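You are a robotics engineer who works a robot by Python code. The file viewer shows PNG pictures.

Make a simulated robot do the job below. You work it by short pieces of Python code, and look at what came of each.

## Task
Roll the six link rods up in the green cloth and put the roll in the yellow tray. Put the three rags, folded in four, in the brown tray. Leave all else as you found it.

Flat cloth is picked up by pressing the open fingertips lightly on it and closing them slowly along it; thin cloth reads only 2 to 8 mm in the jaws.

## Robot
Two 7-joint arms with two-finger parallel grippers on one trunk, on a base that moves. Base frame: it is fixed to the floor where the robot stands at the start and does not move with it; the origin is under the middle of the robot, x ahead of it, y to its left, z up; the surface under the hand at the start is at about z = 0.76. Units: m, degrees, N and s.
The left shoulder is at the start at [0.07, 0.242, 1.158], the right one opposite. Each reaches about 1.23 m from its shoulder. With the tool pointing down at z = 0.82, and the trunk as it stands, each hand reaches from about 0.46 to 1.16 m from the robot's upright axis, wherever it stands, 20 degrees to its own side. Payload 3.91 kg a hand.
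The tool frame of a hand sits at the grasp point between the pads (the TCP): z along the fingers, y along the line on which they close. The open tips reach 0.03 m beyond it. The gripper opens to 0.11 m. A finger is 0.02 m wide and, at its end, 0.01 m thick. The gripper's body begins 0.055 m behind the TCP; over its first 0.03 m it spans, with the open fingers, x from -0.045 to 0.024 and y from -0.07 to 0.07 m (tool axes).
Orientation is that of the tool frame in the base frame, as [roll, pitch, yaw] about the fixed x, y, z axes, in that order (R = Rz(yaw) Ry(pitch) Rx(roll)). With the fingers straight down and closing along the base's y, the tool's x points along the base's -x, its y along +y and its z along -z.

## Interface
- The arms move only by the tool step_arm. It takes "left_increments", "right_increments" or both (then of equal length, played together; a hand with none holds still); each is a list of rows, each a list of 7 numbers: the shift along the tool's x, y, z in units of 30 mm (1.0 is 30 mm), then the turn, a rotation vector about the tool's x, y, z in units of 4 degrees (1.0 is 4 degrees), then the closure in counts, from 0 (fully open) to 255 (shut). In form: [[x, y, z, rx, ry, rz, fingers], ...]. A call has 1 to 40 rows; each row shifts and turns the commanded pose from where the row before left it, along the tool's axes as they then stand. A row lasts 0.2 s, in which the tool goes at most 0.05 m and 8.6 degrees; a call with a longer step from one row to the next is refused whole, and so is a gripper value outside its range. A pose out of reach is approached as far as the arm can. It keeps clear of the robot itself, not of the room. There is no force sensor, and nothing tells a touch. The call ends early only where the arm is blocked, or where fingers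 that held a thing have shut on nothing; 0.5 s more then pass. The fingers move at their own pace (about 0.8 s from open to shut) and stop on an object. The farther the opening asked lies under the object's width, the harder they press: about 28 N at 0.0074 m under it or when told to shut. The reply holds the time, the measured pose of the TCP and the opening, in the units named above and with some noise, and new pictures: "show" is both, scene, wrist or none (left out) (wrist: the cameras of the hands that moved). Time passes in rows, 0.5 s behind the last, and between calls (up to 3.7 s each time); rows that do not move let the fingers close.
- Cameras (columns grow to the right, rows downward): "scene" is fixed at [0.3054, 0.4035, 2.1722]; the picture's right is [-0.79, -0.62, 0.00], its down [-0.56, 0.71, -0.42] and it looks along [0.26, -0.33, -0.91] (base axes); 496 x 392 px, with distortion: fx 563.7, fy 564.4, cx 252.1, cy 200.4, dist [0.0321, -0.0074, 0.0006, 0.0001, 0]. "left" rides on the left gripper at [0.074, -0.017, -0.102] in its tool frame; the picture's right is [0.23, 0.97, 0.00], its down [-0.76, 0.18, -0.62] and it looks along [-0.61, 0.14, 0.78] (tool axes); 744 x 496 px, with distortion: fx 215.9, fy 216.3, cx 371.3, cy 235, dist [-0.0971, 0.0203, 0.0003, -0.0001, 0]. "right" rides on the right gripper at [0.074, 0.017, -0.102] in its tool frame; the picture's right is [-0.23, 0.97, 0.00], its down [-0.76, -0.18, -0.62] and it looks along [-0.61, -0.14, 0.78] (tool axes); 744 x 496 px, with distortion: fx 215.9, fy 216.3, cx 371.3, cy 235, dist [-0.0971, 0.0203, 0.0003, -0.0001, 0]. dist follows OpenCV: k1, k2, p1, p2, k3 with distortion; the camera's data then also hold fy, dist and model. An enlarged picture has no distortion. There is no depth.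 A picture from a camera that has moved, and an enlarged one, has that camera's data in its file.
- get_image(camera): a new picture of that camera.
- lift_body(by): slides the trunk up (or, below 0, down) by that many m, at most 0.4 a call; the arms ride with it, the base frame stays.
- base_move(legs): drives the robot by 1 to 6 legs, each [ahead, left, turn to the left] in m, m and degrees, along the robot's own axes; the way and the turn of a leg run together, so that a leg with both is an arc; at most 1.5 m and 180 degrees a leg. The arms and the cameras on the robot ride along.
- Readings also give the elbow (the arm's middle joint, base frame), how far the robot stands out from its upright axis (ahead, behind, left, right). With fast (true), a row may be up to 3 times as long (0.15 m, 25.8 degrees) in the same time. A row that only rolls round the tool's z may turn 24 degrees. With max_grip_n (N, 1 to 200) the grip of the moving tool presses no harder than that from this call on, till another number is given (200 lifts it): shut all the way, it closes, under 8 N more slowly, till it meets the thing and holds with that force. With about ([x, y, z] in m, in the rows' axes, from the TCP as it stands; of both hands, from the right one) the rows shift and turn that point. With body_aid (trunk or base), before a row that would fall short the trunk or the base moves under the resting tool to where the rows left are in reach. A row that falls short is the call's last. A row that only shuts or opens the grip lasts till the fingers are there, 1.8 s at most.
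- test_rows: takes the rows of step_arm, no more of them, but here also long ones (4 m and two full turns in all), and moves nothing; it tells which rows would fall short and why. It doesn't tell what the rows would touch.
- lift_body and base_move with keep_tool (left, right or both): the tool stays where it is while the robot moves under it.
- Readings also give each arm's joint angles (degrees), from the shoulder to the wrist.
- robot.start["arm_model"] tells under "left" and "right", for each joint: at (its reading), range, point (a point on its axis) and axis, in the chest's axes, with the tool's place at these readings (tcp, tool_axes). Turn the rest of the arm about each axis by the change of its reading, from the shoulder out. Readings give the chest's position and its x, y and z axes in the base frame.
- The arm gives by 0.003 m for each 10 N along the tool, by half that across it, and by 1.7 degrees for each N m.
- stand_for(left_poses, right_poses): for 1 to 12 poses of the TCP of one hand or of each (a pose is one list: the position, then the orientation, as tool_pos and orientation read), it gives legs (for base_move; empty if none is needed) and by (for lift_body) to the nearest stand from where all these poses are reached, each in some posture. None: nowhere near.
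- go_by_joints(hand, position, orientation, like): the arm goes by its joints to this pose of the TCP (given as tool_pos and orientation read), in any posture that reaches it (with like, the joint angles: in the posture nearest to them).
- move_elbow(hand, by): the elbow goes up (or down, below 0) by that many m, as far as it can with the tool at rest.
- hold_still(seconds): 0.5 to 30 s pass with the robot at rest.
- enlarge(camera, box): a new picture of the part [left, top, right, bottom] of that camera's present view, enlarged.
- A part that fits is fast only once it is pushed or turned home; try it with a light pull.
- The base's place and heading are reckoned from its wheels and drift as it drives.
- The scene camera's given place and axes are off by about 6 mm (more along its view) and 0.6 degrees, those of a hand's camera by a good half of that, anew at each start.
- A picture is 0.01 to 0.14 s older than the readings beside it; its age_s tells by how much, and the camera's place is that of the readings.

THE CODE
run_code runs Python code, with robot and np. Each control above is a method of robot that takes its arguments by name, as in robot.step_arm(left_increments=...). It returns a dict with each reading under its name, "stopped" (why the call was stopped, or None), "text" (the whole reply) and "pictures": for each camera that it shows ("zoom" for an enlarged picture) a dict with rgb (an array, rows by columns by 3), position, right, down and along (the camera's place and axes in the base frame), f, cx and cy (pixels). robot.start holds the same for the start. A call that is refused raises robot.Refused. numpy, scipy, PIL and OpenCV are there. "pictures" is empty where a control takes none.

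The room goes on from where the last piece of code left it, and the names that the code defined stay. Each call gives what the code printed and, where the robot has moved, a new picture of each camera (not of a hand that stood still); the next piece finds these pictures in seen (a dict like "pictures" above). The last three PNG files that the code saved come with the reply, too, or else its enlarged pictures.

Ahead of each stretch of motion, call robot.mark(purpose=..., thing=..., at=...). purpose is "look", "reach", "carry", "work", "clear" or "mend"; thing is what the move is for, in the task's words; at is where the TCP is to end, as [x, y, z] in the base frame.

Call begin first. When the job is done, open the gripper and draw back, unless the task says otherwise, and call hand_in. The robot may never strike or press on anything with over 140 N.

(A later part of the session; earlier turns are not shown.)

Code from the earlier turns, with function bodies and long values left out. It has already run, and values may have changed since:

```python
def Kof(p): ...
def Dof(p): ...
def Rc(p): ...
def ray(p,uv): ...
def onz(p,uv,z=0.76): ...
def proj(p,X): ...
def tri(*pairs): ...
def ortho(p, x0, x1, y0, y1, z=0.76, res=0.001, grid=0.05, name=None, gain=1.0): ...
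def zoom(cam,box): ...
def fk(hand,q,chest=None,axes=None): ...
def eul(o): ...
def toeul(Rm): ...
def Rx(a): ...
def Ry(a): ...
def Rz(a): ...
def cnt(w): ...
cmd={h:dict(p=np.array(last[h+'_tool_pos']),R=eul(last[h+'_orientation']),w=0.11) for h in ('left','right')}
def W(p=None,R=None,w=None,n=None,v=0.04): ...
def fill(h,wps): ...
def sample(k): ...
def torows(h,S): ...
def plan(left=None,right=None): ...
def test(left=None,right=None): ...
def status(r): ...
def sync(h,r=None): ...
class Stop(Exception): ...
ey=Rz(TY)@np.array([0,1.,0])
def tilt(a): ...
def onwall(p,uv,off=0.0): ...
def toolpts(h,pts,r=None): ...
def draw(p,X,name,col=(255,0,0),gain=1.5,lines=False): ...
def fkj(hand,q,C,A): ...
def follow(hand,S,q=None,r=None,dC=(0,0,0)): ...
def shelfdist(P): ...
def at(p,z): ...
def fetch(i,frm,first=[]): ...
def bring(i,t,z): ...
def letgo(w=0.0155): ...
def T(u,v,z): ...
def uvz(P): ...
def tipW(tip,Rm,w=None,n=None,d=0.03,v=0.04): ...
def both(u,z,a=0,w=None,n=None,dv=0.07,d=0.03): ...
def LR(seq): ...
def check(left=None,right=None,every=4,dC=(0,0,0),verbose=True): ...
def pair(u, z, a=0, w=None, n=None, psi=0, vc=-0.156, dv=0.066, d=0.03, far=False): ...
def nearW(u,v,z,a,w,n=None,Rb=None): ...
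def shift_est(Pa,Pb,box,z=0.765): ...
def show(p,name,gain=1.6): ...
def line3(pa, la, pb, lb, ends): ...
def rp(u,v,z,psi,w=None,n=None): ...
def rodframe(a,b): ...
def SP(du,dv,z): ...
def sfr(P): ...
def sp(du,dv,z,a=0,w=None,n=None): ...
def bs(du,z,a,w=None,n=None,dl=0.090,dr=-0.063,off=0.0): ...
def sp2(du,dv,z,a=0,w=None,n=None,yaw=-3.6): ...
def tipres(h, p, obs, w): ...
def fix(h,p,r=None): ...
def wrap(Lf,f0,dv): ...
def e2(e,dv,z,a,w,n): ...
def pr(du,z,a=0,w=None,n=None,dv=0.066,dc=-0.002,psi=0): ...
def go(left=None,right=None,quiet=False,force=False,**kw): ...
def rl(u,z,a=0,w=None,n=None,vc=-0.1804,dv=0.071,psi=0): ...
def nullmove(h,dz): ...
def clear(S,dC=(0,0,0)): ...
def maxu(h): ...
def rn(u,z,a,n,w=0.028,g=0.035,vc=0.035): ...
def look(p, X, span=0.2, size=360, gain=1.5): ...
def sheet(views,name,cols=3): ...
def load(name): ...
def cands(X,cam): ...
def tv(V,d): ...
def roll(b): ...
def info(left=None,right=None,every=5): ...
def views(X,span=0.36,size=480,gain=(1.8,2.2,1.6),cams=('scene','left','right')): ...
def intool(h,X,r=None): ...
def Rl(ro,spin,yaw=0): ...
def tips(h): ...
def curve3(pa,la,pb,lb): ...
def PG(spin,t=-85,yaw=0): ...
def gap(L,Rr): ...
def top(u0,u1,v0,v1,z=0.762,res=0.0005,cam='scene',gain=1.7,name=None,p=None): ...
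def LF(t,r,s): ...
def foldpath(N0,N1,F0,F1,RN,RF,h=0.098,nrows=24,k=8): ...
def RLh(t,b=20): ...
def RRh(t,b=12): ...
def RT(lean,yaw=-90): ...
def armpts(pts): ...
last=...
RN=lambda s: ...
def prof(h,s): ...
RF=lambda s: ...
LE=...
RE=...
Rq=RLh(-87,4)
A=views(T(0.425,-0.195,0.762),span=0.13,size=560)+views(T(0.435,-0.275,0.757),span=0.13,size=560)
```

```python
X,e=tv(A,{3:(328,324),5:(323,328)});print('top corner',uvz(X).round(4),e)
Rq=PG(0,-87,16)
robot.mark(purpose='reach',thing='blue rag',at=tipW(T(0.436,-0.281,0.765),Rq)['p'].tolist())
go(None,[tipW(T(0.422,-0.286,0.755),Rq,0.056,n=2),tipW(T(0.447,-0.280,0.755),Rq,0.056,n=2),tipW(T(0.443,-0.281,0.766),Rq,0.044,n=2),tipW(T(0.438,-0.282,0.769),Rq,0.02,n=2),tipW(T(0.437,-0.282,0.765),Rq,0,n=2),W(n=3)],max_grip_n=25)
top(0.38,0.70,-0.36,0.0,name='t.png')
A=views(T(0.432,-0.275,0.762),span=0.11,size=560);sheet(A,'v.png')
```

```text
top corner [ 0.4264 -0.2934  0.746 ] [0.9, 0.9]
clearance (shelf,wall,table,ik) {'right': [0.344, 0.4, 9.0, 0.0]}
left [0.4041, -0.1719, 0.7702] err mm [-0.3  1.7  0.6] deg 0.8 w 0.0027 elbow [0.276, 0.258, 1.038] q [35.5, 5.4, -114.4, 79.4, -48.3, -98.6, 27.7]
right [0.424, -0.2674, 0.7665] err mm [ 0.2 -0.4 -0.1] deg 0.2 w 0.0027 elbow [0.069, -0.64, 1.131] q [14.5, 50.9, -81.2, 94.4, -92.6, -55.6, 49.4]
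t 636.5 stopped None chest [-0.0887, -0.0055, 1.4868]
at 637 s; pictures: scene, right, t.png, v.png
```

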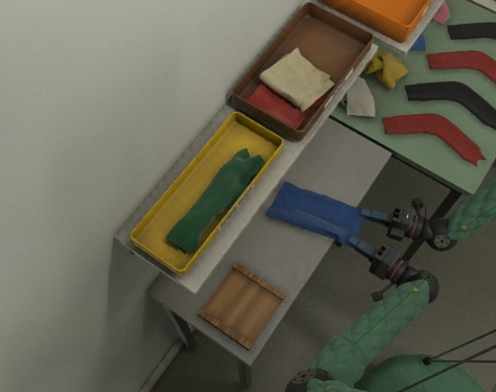

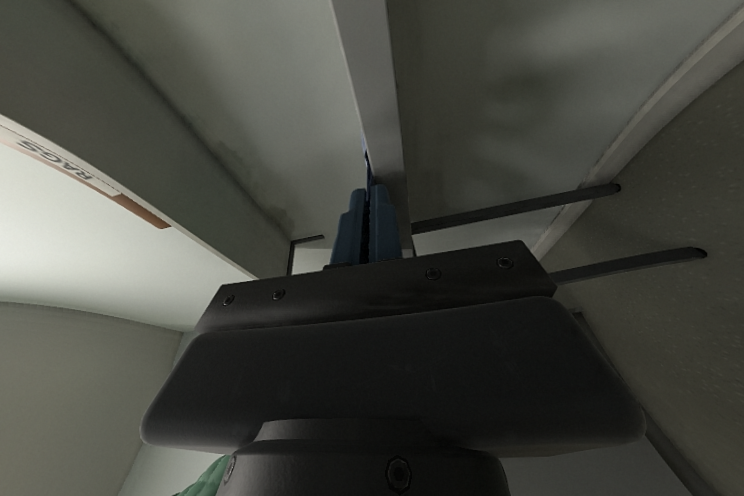

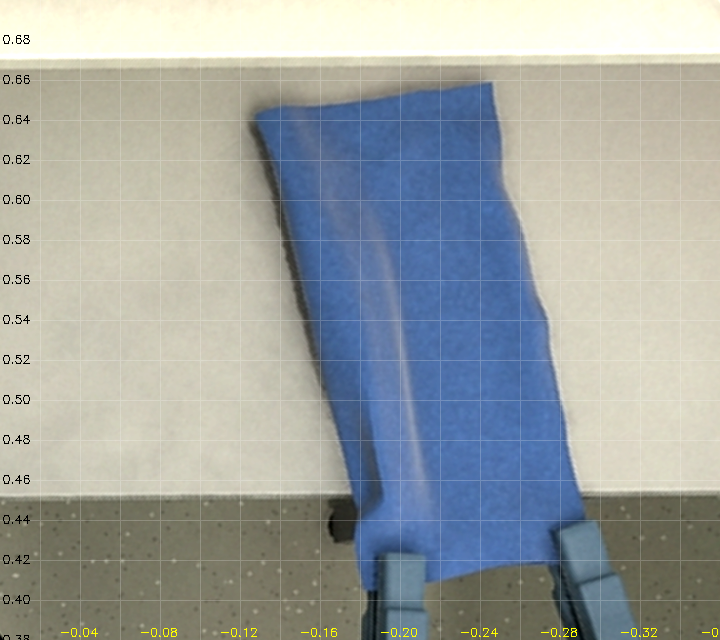

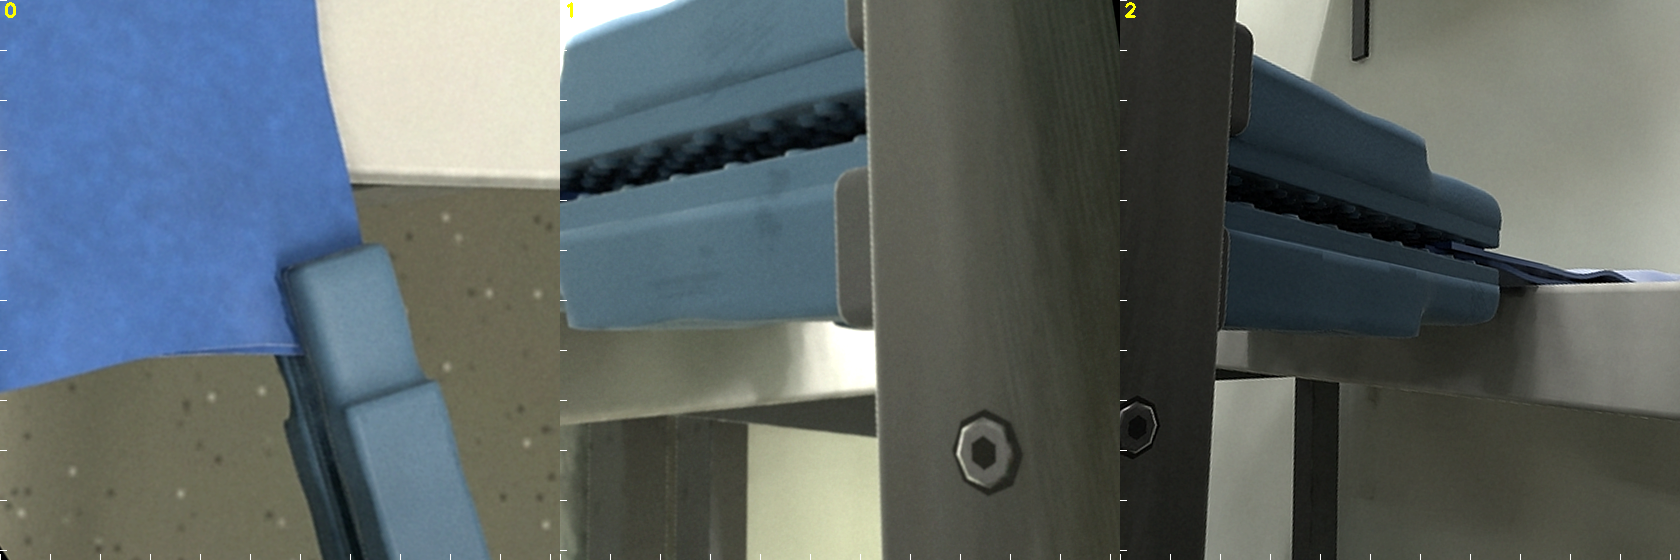

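```python
def pair(u,vc,z,t,yaw=0,n=None,w=0,hw=0.0425):
    c=T(u,vc,z);d=Rz(yaw)@ey*hw
    return tipW(c+d,Rz(yaw)@RLh(t,13),w,n),tipW(c-d,Rz(yaw)@RRh(t,7),w,n)
PP=[pair(0.402,-0.222,0.803,-73,4,4),pair(0.370,-0.200,0.855,-54,0,5)]
L,Rr=[p[0] for p in PP],[p[1] for p in PP]
print(gap(L,Rr));test(L,Rr)
robot.mark(purpose='work',thing='blue rag',at=Rr[-1]['p'].tolist())
go(L,Rr)
top(0.34,0.66,-0.36,-0.04,name='t.png')
A=views(T(0.47,-0.20,0.79),span=0.28,size=560);sheet(A,'v.png')
```

```text
[0.085, 0.085, 0.085, 0.085, 0.085, 0.085, 0.085, 0.085, 0.085]
9 rows: every row is in reach
clearance (shelf,wall,table,ik) {'left': [0.205, 0.383, 9.0, 0.0], 'right': [0.275, 0.415, 9.0, 0.0]}
left [0.3532, -0.1302, 0.8729] err mm [-1.   1.   0.7] deg 0.4 w 0.0027 elbow [0.306, 0.384, 1.084] q [40.7, 19.0, -108.1, 111.9, -21.9, -88.0, 17.2]
right [0.3584, -0.2259, 0.8717] err mm [-0.7  0.6 -0.8] deg 0.2 w 0.0027 elbow [0.063, -0.688, 1.193] q [16.0, 59.1, -80.0, 124.3, -34.2, -56.4, 7.3]
t 639.5 stopped None chest [-0.0888, -0.0041, 1.4874]
at 640 s; pictures: scene, right, left, t.png, v.png
```

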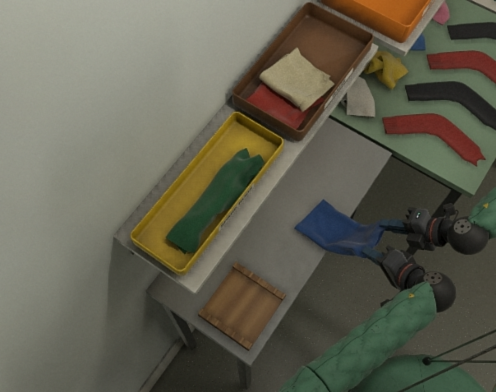

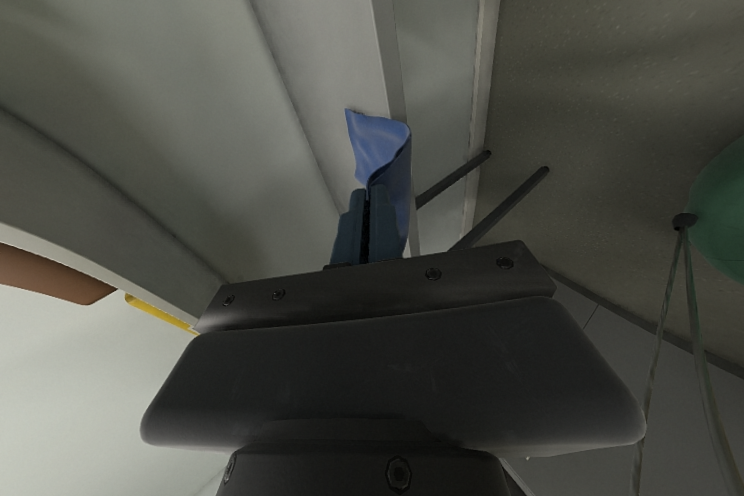

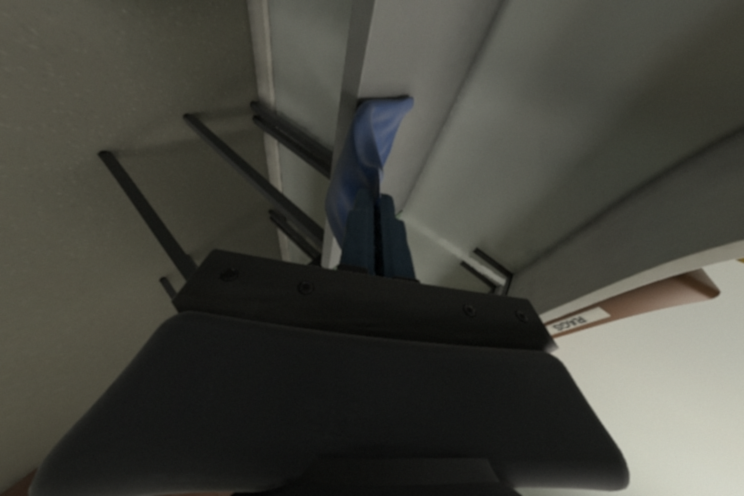

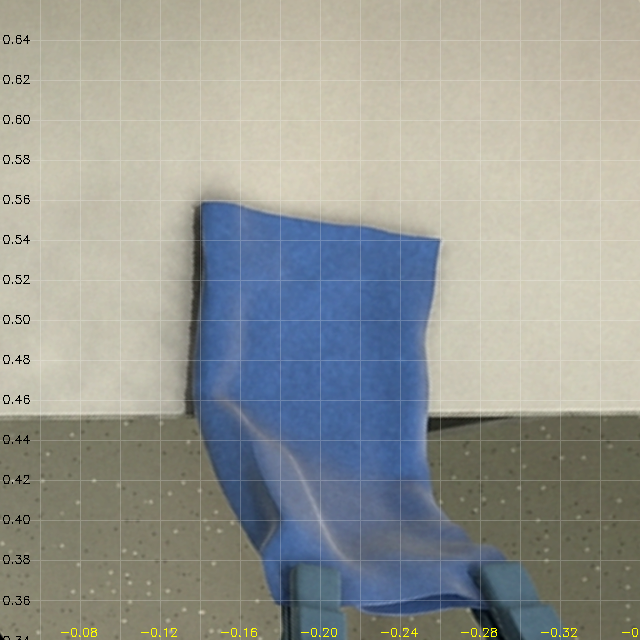

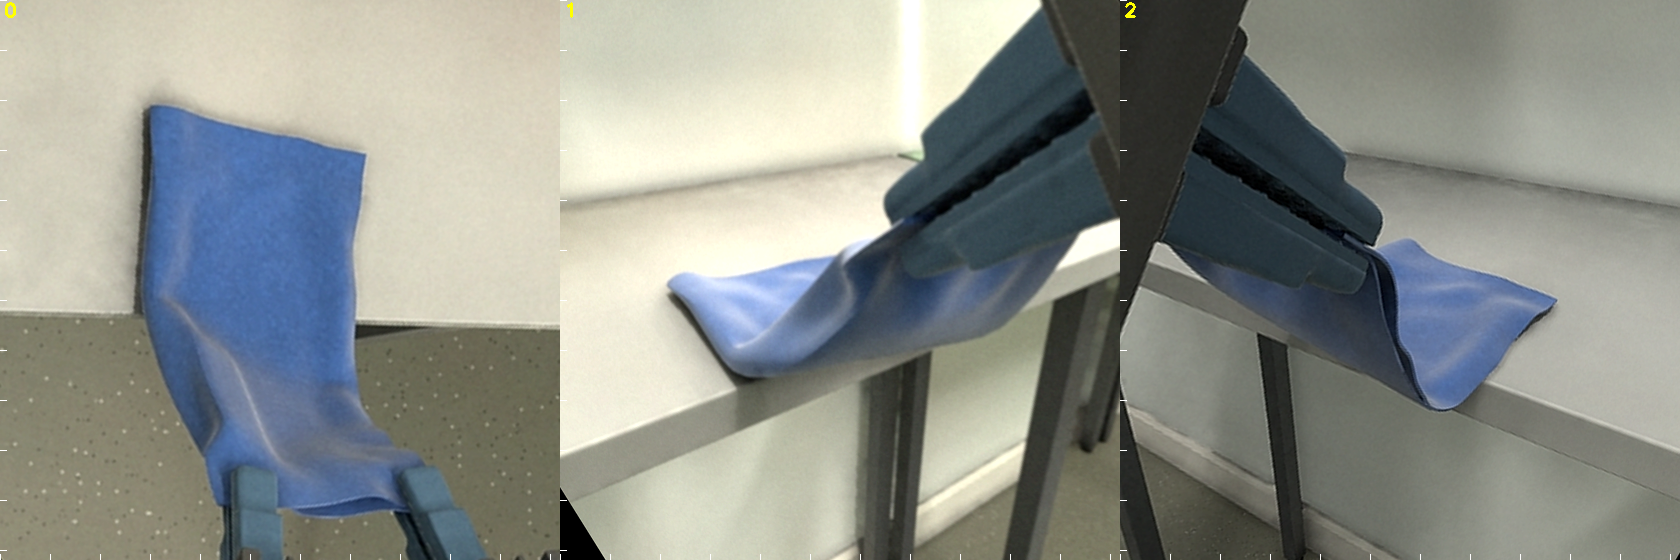

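```python
PP=[pair(0.363,-0.202,0.865,-46,5,2),pair(0.40,-0.203,0.880,-30,2,3),pair(0.45,-0.204,0.875,-15,0,3),pair(0.49,-0.204,0.850,-4,-2,3),pair(0.512,-0.204,0.814,4,-3,3)]
L,Rr=[p[0] for p in PP],[p[1] for p in PP]
info(L,Rr,every=5);test(L,Rr)
```

```text
left rows 14 clear [0.041, 0.179, 0.126, 0.0]
   0 [ 0.339 -0.153  0.879] el [0.32 0.36 1.08] wr [ 0.2  -0.12  1.  ] q [  40.   19. -106.  112.  -18.  -88.   18.] e 0.000
   5 [ 0.403 -0.154  0.905] el [0.36 0.38 1.12] wr [ 0.32 -0.11  1.07] q [ 44.  22. -94. 112.  16. -78.   8.] e 0.000
   10 [ 0.49  -0.155  0.879] el [0.39 0.37 1.15] wr [ 0.48 -0.11  1.06] q [ 49.  21. -88.  98.  48. -69.  -9.] e 0.000
   13 [ 0.517 -0.155  0.843] el [0.39 0.35 1.15] wr [ 0.53 -0.11  1.03] q [ 49.  19. -87.  89.  59. -68. -18.] e 0.000
right rows 14 clear [0.047, 0.184, 0.13, 0.0]
   0 [ 0.346 -0.249  0.879] el [ 0.03 -0.7   1.2 ] wr [ 0.2  -0.28  1.  ] q [ 19.  60. -81. 125. -26. -54.   3.] e 0.000
   5 [ 0.404 -0.25   0.906] el [ 0.12 -0.7   1.24] wr [ 0.33 -0.27  1.08] q [ 36.  59. -83. 124.  21. -59. -17.] e 0.000
   10 [ 0.486 -0.25   0.88 ] el [ 0.2  -0.66  1.23] wr [ 0.47 -0.27  1.07] q [ 45.  51. -83. 109.  54. -66. -30.] e 0.000
   13 [ 0.512 -0.25   0.844] el [ 0.22 -0.63  1.21] wr [ 0.52 -0.27  1.03] q [ 46.  47. -83. 100.  63. -68. -36.] e 0.000
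14 rows: every row is in reach
at 640 s; pictures: scene
```

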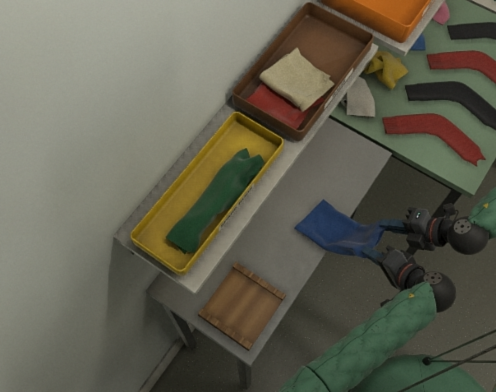

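```python
robot.mark(purpose='work',thing='blue rag',at=Rr[-1]['p'].tolist())
go(L,Rr)
top(0.36,0.64,-0.34,-0.06,name='t.png')
A=views(T(0.49,-0.20,0.78),span=0.22,size=560);sheet(A,'v.png')
```

```text
clearance (shelf,wall,table,ik) {'left': [0.041, 0.179, 0.126, 0.0], 'right': [0.047, 0.184, 0.13, 0.0]}
left [0.5234, -0.1244, 0.8435] err mm [-1.1  1.4  0.3] deg 0.7 w 0.0027 elbow [0.364, 0.381, 1.138] q [47.8, 18.9, -86.1, 90.6, 57.0, -69.7, -16.9]
right [0.5243, -0.2199, 0.8444] err mm [-0.5  1.3  0.7] deg 0.5 w 0.0027 elbow [0.252, -0.619, 1.216] q [45.3, 47.8, -82.3, 101.9, 61.3, -67.8, -34.4]
t 643.0 stopped None chest [-0.0839, -0.0036, 1.4872]
at 643 s; pictures: scene, right, left, t.png, v.png
```

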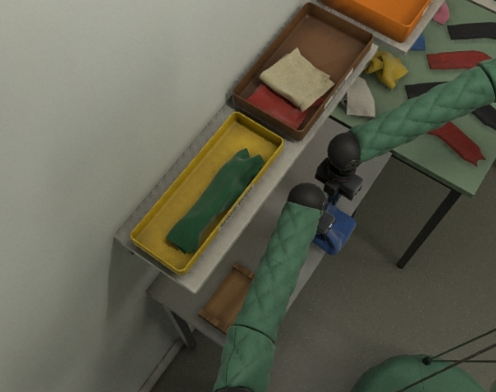

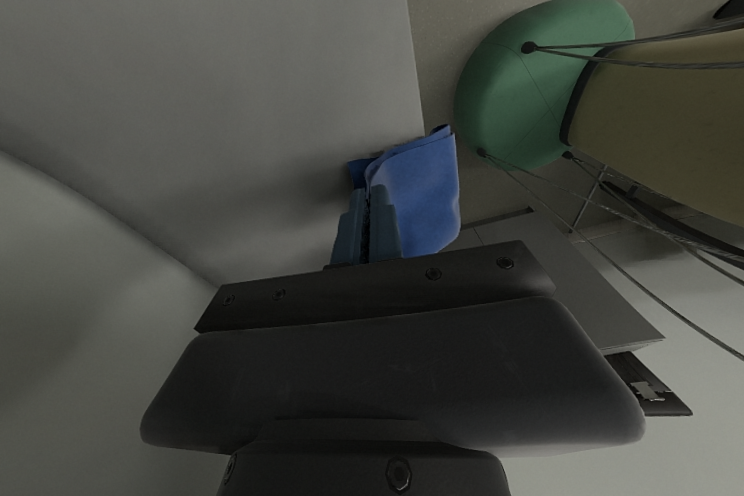

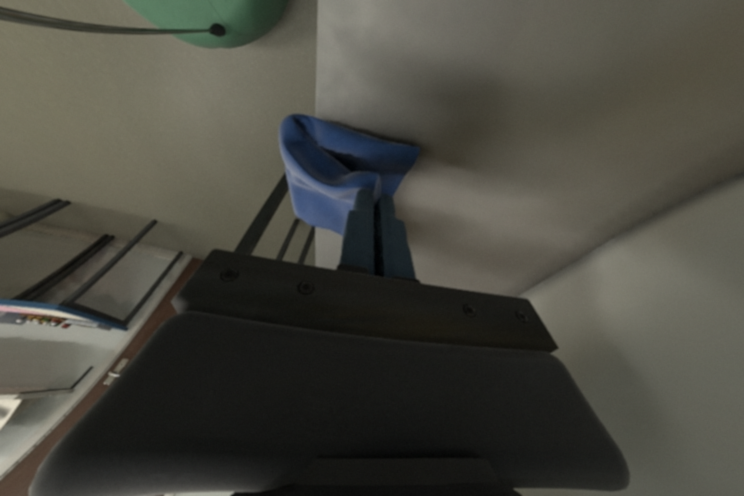

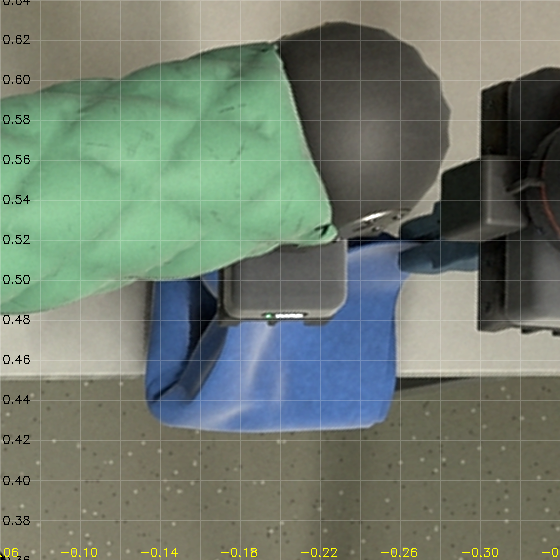

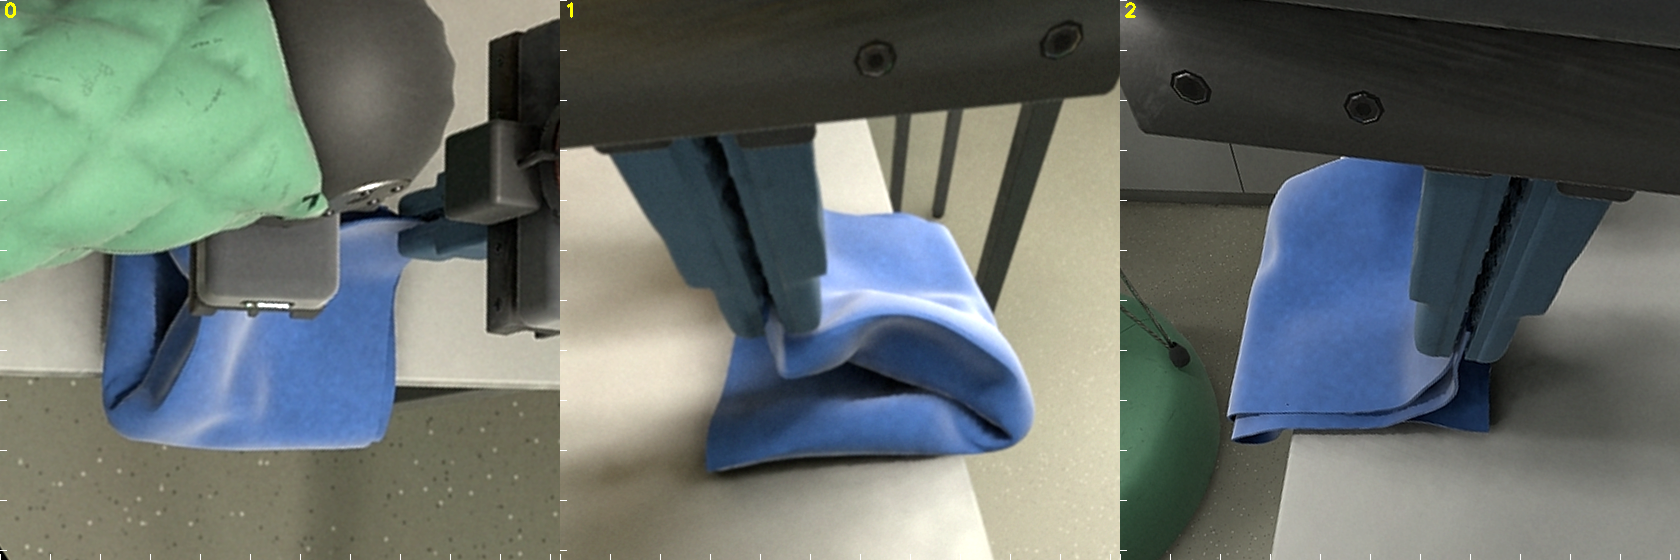

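```python
print('far left',uvz(onz(A[1],[(147,468)],0.766)).round(4),'far right',uvz(onz(A[2],[(370,431)],0.763)).round(4))
print(uvz(tips('left')).round(4),uvz(tips('right')).round(4))
X,e=tv(A,{0:(105,400),1:(470,415)});print('spine left',uvz(X).round(4),e)
X,e=tv(A,{0:(368,447),2:(108,413)});print('spine right',uvz(X).round(4),e)
```

```text
far left [[ 0.5408 -0.1359  0.766 ]] far right [[ 0.5232 -0.2539  0.763 ]]
[ 0.5133 -0.1598  0.8143] [ 0.5095 -0.2452  0.8147]
spine left [ 0.4408 -0.1277  0.7862] [2.8, 2.8]
spine right [ 0.4273 -0.2475  0.7576] [0.5, 0.5]
at 643 s; pictures: none, as the robot has not moved
```

```python
l,r_=pair(0.507,-0.1995,0.778,9,-7,3)
l=tipW(T(0.513,-0.156,0.780),l['R'],0,3);r_=tipW(T(0.501,-0.2425,0.777),r_['R'],0,3)
robot.mark(purpose='work',thing='blue rag',at=r_['p'].tolist())
go([l],[r_])
top(0.36,0.64,-0.34,-0.06,name='t.png')
A=views(T(0.49,-0.20,0.77),span=0.22,size=560);sheet(A,'v.png')
```

```text
clearance (shelf,wall,table,ik) {'left': [0.05, 0.166, 0.086, 0.0], 'right': [0.069, 0.179, 0.086, 0.0]}
left [0.5254, -0.1194, 0.8084] err mm [-0.5  1.3 -0.5] deg 0.5 w 0.0027 elbow [0.36, 0.368, 1.13] q [46.9, 17.4, -86.1, 84.5, 63.3, -69.5, -26.0]
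right [0.5181, -0.2175, 0.8068] err mm [-0.1  0.6  0.4] deg 0.6 w 0.0027 elbow [0.254, -0.603, 1.197] q [43.5, 45.4, -82.2, 96.9, 64.7, -68.2, -34.0]
t 644.1 stopped None chest [-0.0835, -0.0035, 1.4872]
at 644 s; pictures: scene, right, left, t.png, v.png
```

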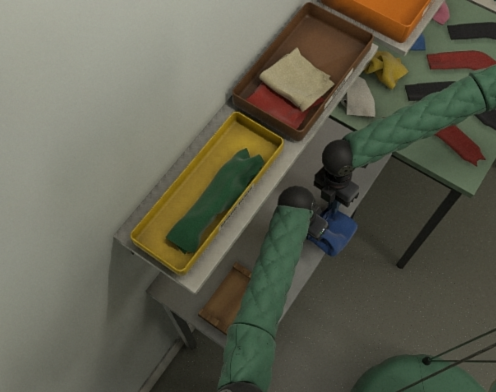

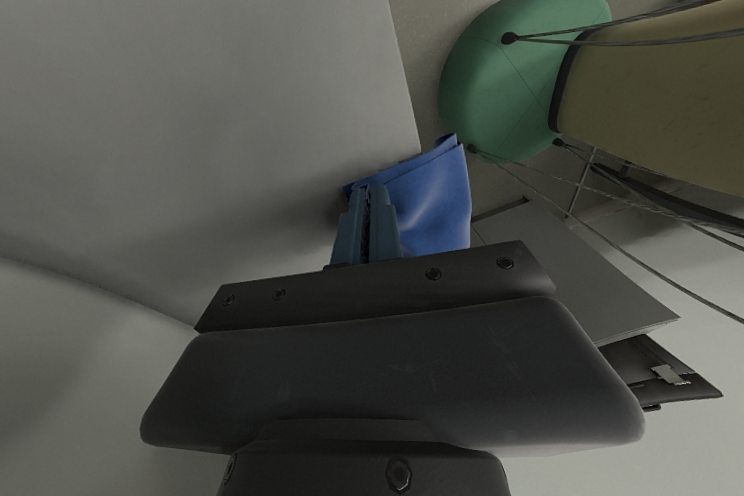

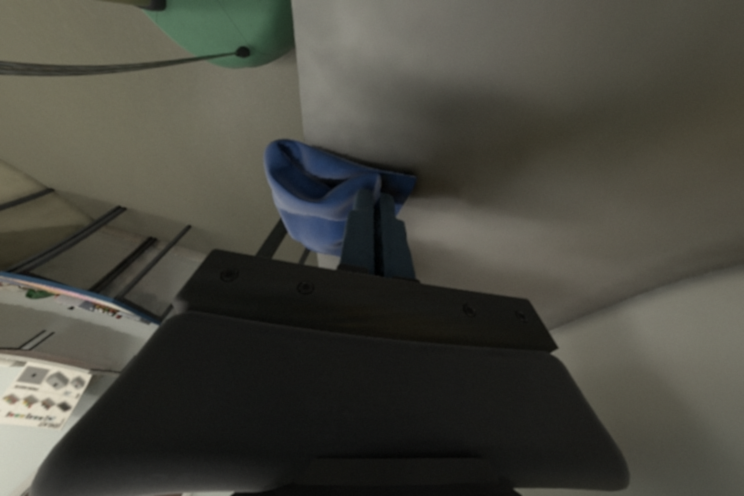

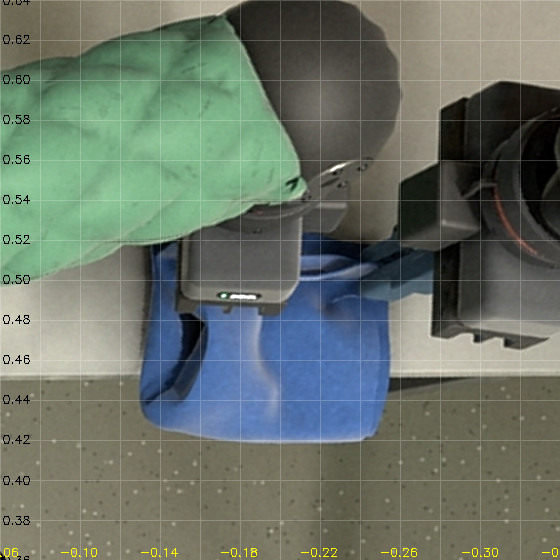

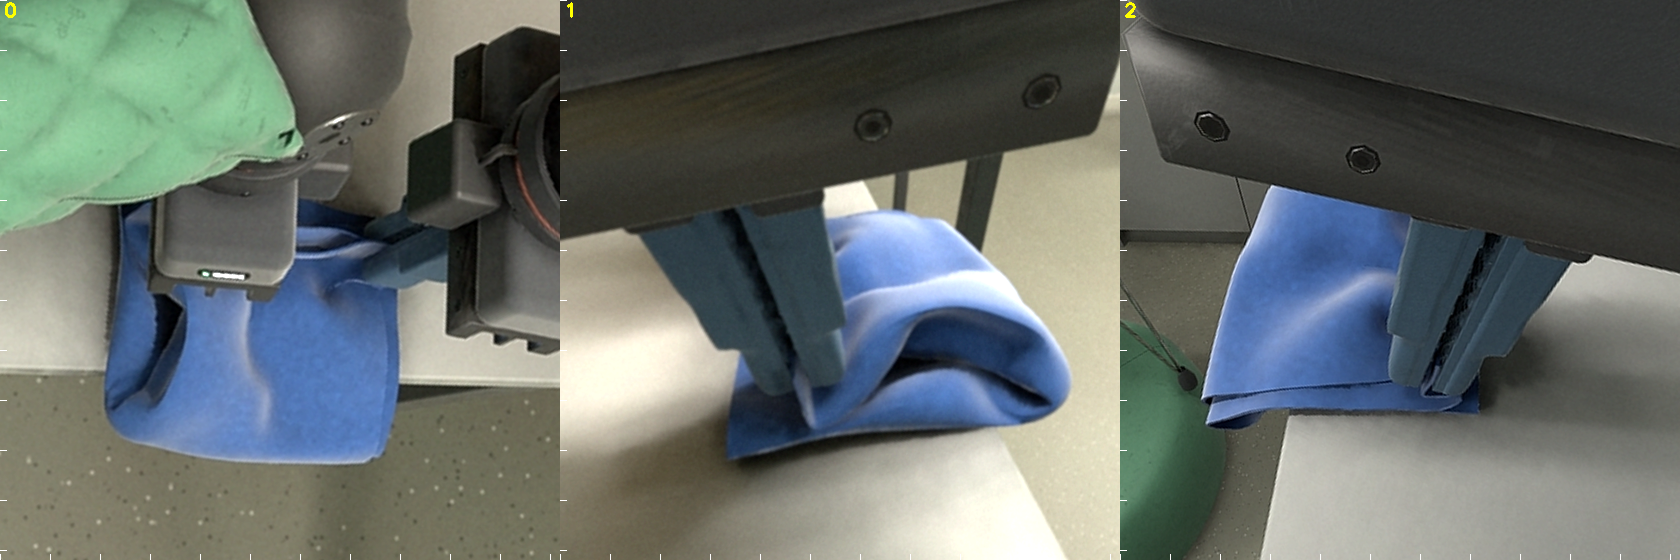

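```python
R0=cmd['right']['R']
RF_=[tipW(T(0.504,-0.2425,0.778),R0,0.022,n=3),tipW(T(0.503,-0.252,0.822),RRh(2,9),0.024,n=3),tipW(T(0.44,-0.25,0.845),RRh(-38,7),0.05,n=7),tipW(T(0.388,-0.215,0.805),RRh(-70,3),0.075,n=5),tipW(T(0.388,-0.195,0.767),RRh(-87,0),0.075,n=4)]
robot.mark(purpose='reach',thing='blue rag',at=RF_[-1]['p'].tolist())
test(None,RF_);go(None,RF_)
top(0.36,0.64,-0.34,-0.06,name='t.png')
A=views(T(0.46,-0.195,0.77),span=0.20,size=560);sheet(A,'v.png')
```

```text
22 rows: every row is in reach
clearance (shelf,wall,table,ik) {'right': [0.052, 0.176, 0.087, 0.0]}
left [0.5253, -0.1188, 0.8086] err mm [-0.6  1.9 -0.3] deg 0.6 w 0.0027 elbow [0.361, 0.367, 1.129] q [46.9, 17.3, -86.0, 84.1, 63.5, -69.5, -26.2]
right [0.3682, -0.1739, 0.7676] err mm [-0.2  0.8 -1. ] deg 0.5 w 0.0748 elbow [0.032, -0.572, 1.062] q [7.1, 41.3, -78.0, 98.0, -82.2, -70.0, 31.3]
t 648.9 stopped None chest [-0.0871, -0.0027, 1.487]
at 649 s; pictures: scene, right, t.png, v.png
```

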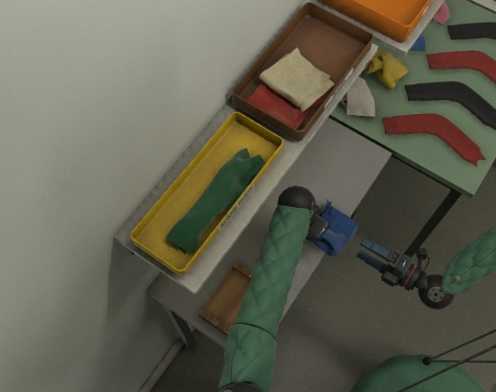

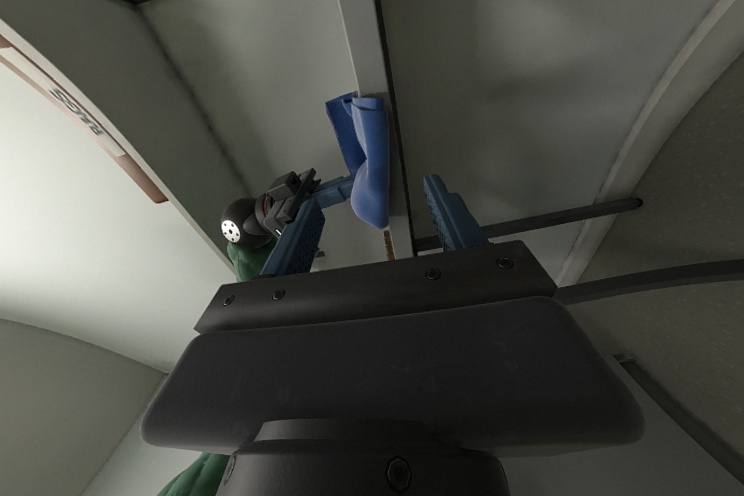

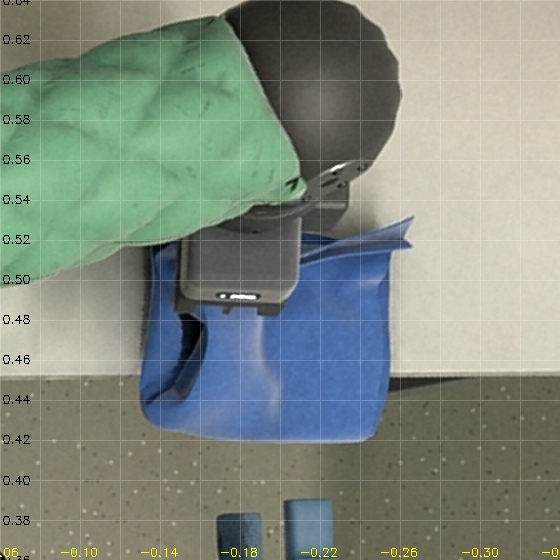

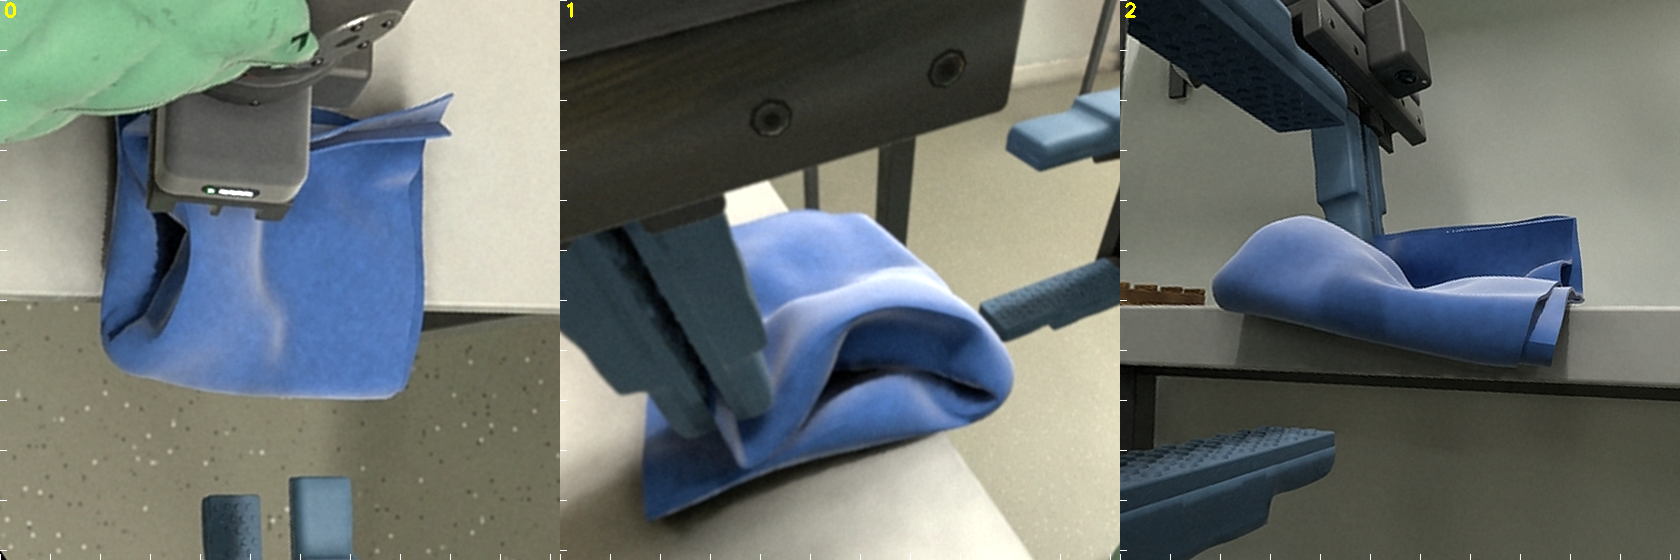

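```python
Rq=RRh(-87,0)
robot.mark(purpose='reach',thing='blue rag',at=tipW(T(0.448,-0.190,0.7635),Rq)['p'].tolist())
go(None,[tipW(T(0.448,-0.190,0.767),Rq,0.072,n=3),tipW(T(0.448,-0.190,0.766),Rq,0.03,n=2),tipW(T(0.448,-0.190,0.7635),Rq,0,n=2),W(n=3)],max_grip_n=25)
assert last['right_width']>0.003
R0=cmd['left']['R']
LG=[tipW(T(0.517,-0.156,0.781),R0,0.022,n=3),tipW(T(0.517,-0.148,0.828),RLh(2,16),0.026,n=3),tipW(T(0.43,-0.04,0.885),RLh(-22,24),0.05,n=6)]
robot.mark(purpose='clear',thing='blue rag',at=LG[-1]['p'].tolist())
go(LG,None)
top(0.36,0.64,-0.34,-0.06,name='t.png')
A=views(T(0.48,-0.195,0.77),span=0.20,size=560);sheet(A,'v.png')
```

```text
clearance (shelf,wall,table,ik) {'right': [0.346, 0.409, 9.0, 0.0]}
left [0.5253, -0.1189, 0.8086] err mm [-0.6  1.8 -0.3] deg 0.6 w 0.0027 elbow [0.361, 0.367, 1.129] q [46.9, 17.3, -86.1, 84.2, 63.4, -69.5, -26.2]
right [0.4279, -0.1655, 0.7649] err mm [-0.1  0.9 -0.2] deg 0.4 w 0.0036 elbow [0.063, -0.556, 1.055] q [10.8, 39.1, -76.8, 94.8, -79.2, -66.6, 31.1]
t 652.3 stopped None chest [-0.0867, -0.0028, 1.4868]
clearance (shelf,wall,table,ik) {'left': [0.042, 0.162, 0.086, 0.0]}
left [0.419, -0.0035, 0.9123] err mm [-1.6  0.8  1.9] deg 0.5 w 0.0496 elbow [0.256, 0.557, 1.1481] q [39.4, 39.5, -87.1, 120.8, 19.8, -60.2, -1.9]
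right [0.4275, -0.1653, 0.7648] err mm [-0.5  1.1 -0.3] deg 0.4 w 0.0036 elbow [0.063, -0.556, 1.055] q [10.9, 39.1, -76.8, 94.6, -79.2, -66.5, 31.3]
t 655.9 stopped None chest [-0.0887, -0.0005, 1.487]
at 656 s; pictures: scene, right, left, t.png, v.png
```

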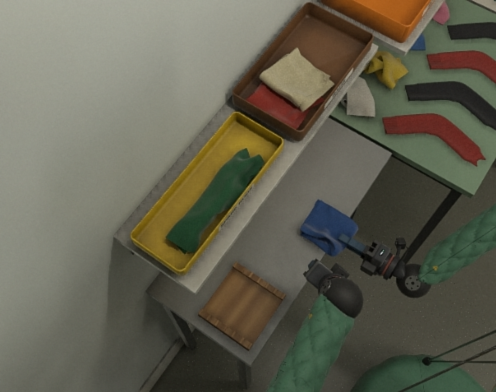

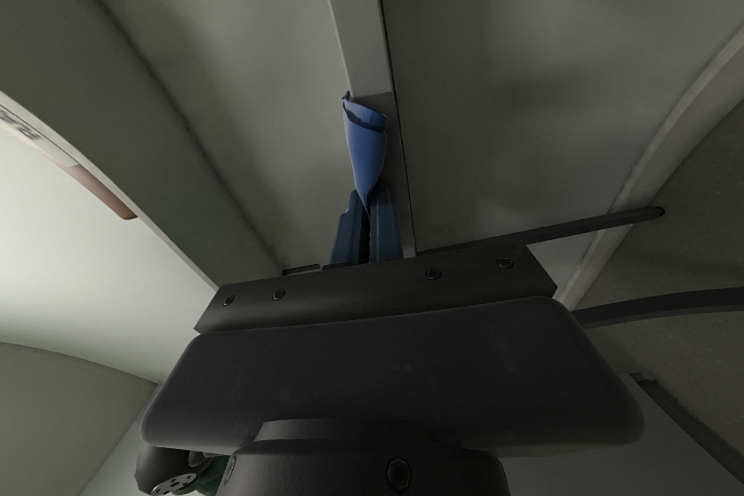

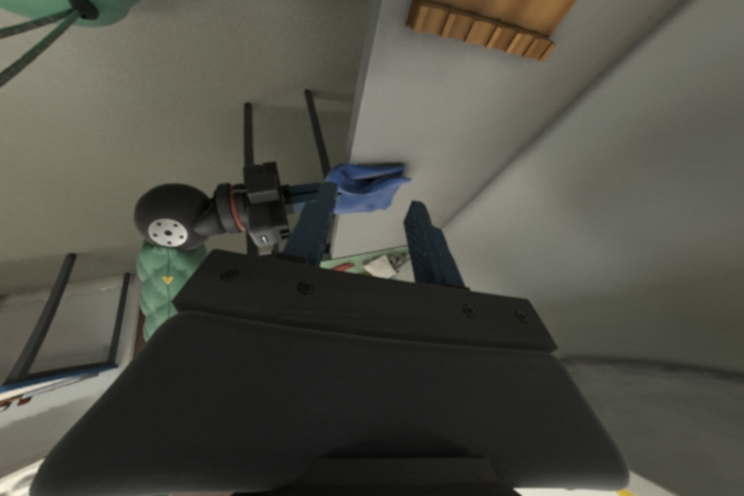

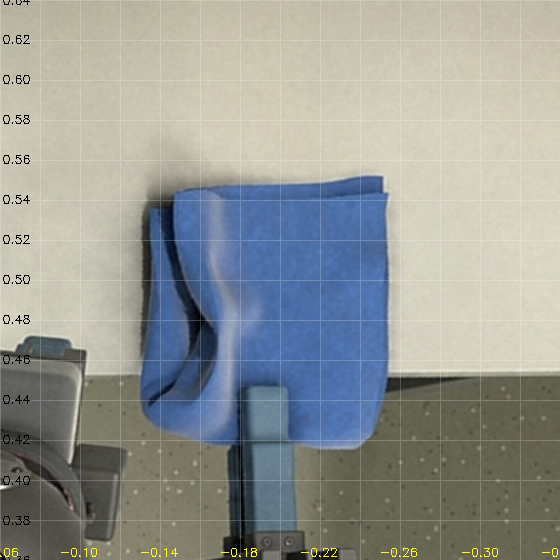

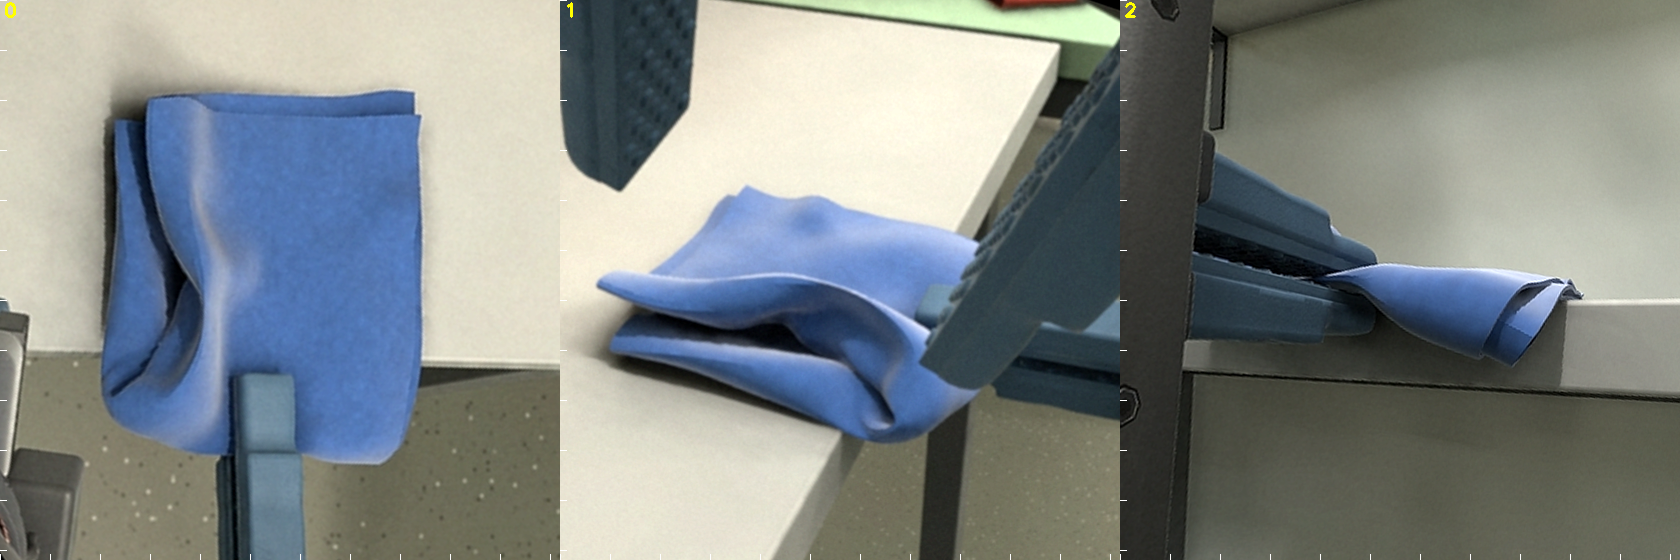

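```python
top(0.56,0.79,-0.50,-0.14,z=1.162,name='t.png')
RC_=[tipW(T(0.447,-0.21,0.80),RRh(-80,0),0),tipW(T(0.455,-0.27,0.91),RRh(-62,0),0),tipW(T(0.475,-0.33,1.04),RRh(-48,0),0),tipW(T(0.490,-0.375,1.18),RT(38,-8),0),tipW(T(0.52,-0.395,1.315),RT(30,-30),0),tipW(T(0.62,-0.41,1.325),RT(22,-68),0),tipW(T(0.678,-0.422,1.28),RT(20,-90),0)]
info(None,RC_,every=4);test(None,RC_)
```

```text
right rows 28 clear [0.092, 0.048, 0.389, 0.0]
   0 [ 0.418 -0.199  0.783] el [ 0.03 -0.58  1.07] wr [ 0.23 -0.2   0.8 ] q [ 11.  41. -76.  99. -73. -64.  28.] e 0.000
   4 [ 0.425 -0.254  0.892] el [ 0.03 -0.66  1.15] wr [ 0.25 -0.25  0.97] q [ 14.  54. -72. 119. -42. -60.   8.] e 0.000
   8 [ 0.447 -0.316  1.025] el [ 0.05 -0.73  1.27] wr [ 0.3  -0.32  1.14] q [ 26.  67. -69. 132.  -6. -61.  -8.] e 0.000
   12 [ 0.466 -0.365  1.168] el [ 0.06 -0.76  1.36] wr [ 0.34 -0.35  1.31] q [ 40.  74. -62. 139.  28. -71. -17.] e 0.000
   16 [ 0.496 -0.385  1.324] el [ 0.13 -0.75  1.38] wr [ 0.4  -0.34  1.49] q [ 56.  69. -52. 136.  54. -97. -11.] e 0.000
   20 [ 0.558 -0.393  1.35 ] el [ 0.21 -0.71  1.36] wr [ 0.5  -0.33  1.52] q [  61.   59.  -51.  124.   58. -113.    6.] e 0.000
   24 [ 0.632 -0.402  1.349] el [ 0.27 -0.68  1.41] wr [ 0.61 -0.34  1.53] q [  75.   54.  -67.  109.   66. -114.   27.] e 0.000
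   27 [ 0.678 -0.412  1.308] el [ 0.3  -0.66  1.4 ] wr [ 0.68 -0.35  1.49] q [  74.   50.  -69.  100.   66. -114.   39.] e 0.000
28 rows: every row is in reach
at 656 s; pictures: scene, t.png
```

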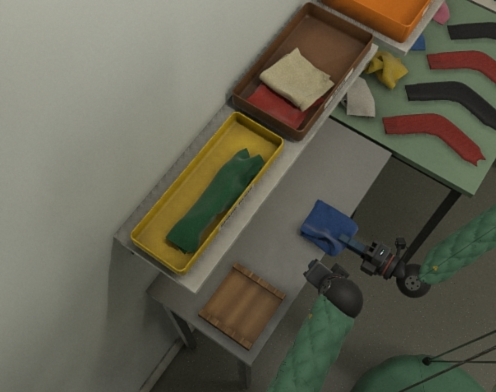

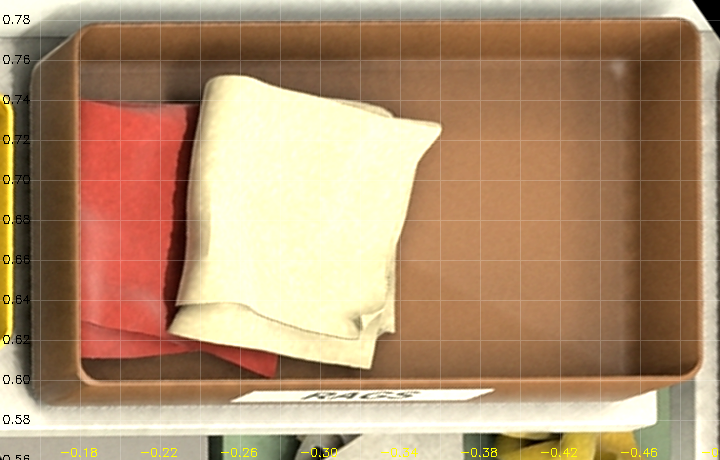

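```python
robot.mark(purpose='carry',thing='blue rag',at=RC_[-1]['p'].tolist())
go(None,RC_)
A=views(T(0.678,-0.42,1.22),span=0.26,size=700,cams=('scene','right'));sheet(A,'v.png',cols=2)
```

```text
clearance (shelf,wall,table,ik) {'right': [0.092, 0.048, 0.389, 0.0]}
left [0.4187, -0.0043, 0.9125] err mm [-1.9  0.   2.1] deg 0.5 w 0.0496 elbow [0.256, 0.558, 1.144] q [39.5, 39.7, -86.9, 121.8, 19.7, -61.0, -1.6]
right [0.6969, -0.3697, 1.3108] err mm [-3.   3.6  2.6] deg 0.7 w 0.0034 elbow [0.324, -0.655, 1.481] q [89.5, 53.2, -87.7, 102.6, 74.7, -105.8, 43.6]
t 662.0 stopped None chest [-0.0841, -0.002, 1.4815]
at 662 s; pictures: scene, right, v.png
```

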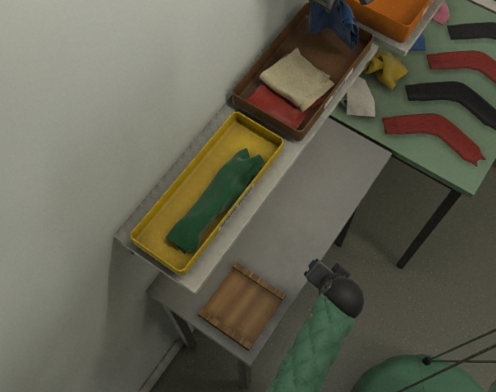

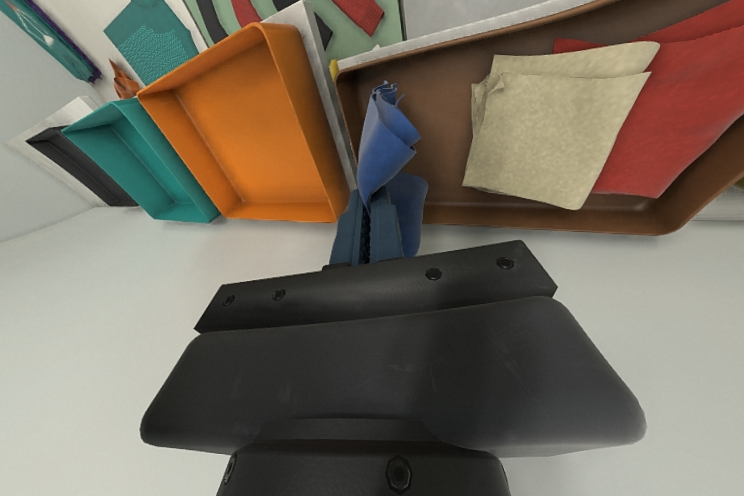

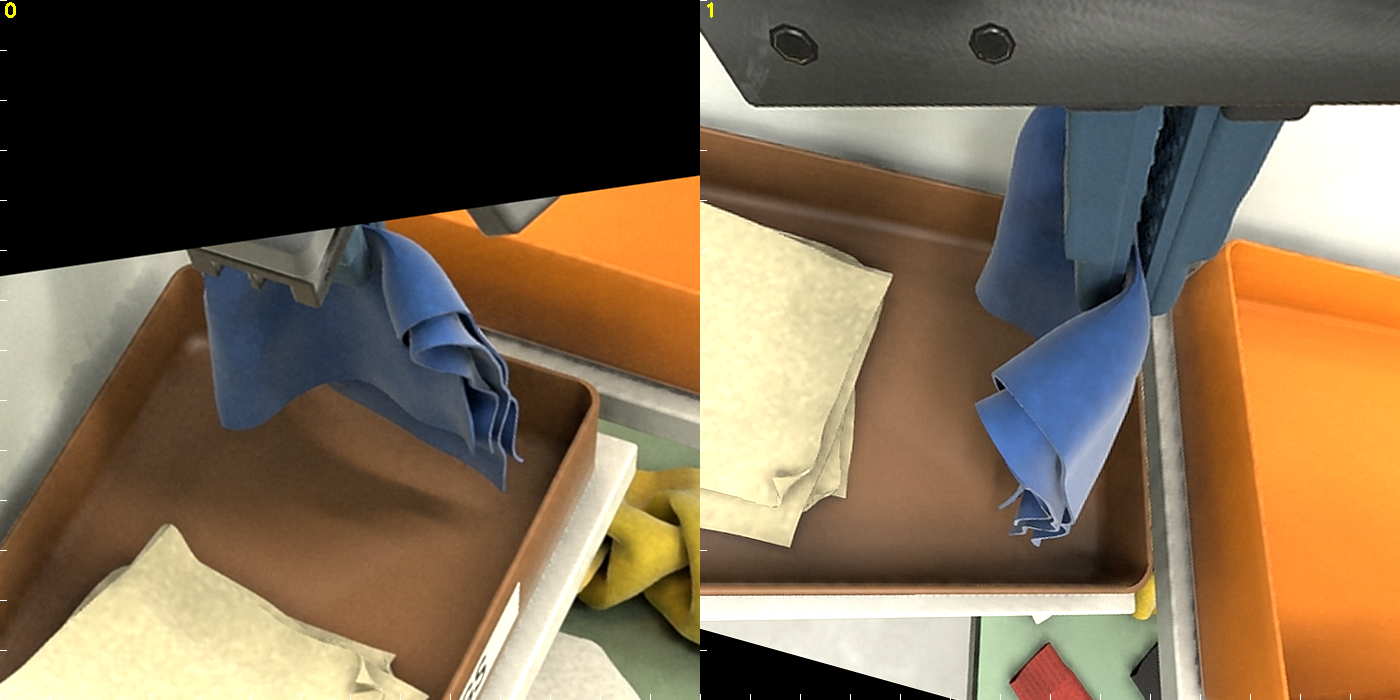

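```python
for nm,d in (('wall-side corner',{0:(224,427),1:(277,295)}),('near corner a',{0:(505,490),1:(312,533)}),('near corner b',{0:(522,461),1:(335,545)}),('near corner c',{0:(472,452),1:(300,506)}),('spine near',{0:(412,358),1:(276,407)})):
    X,e=tv(A,d);print(nm,uvz(X).round(4),e)
print(uvz(tips('right')).round(4))
```

```text
wall-side corner [ 0.7206 -0.4003  1.1765] [1.4, 1.4]
near corner a [ 0.616  -0.4223  1.1664] [0.8, 0.8]
near corner b [ 0.6113 -0.4281  1.1791] [0.3, 0.3]
near corner c [ 0.6236 -0.4079  1.2   ] [0.0, 0.0]
spine near [ 0.6386 -0.3833  1.2695] [0.3, 0.3]
[ 0.6754 -0.4185  1.2827]
at 662 s; pictures: none, as the robot has not moved
```

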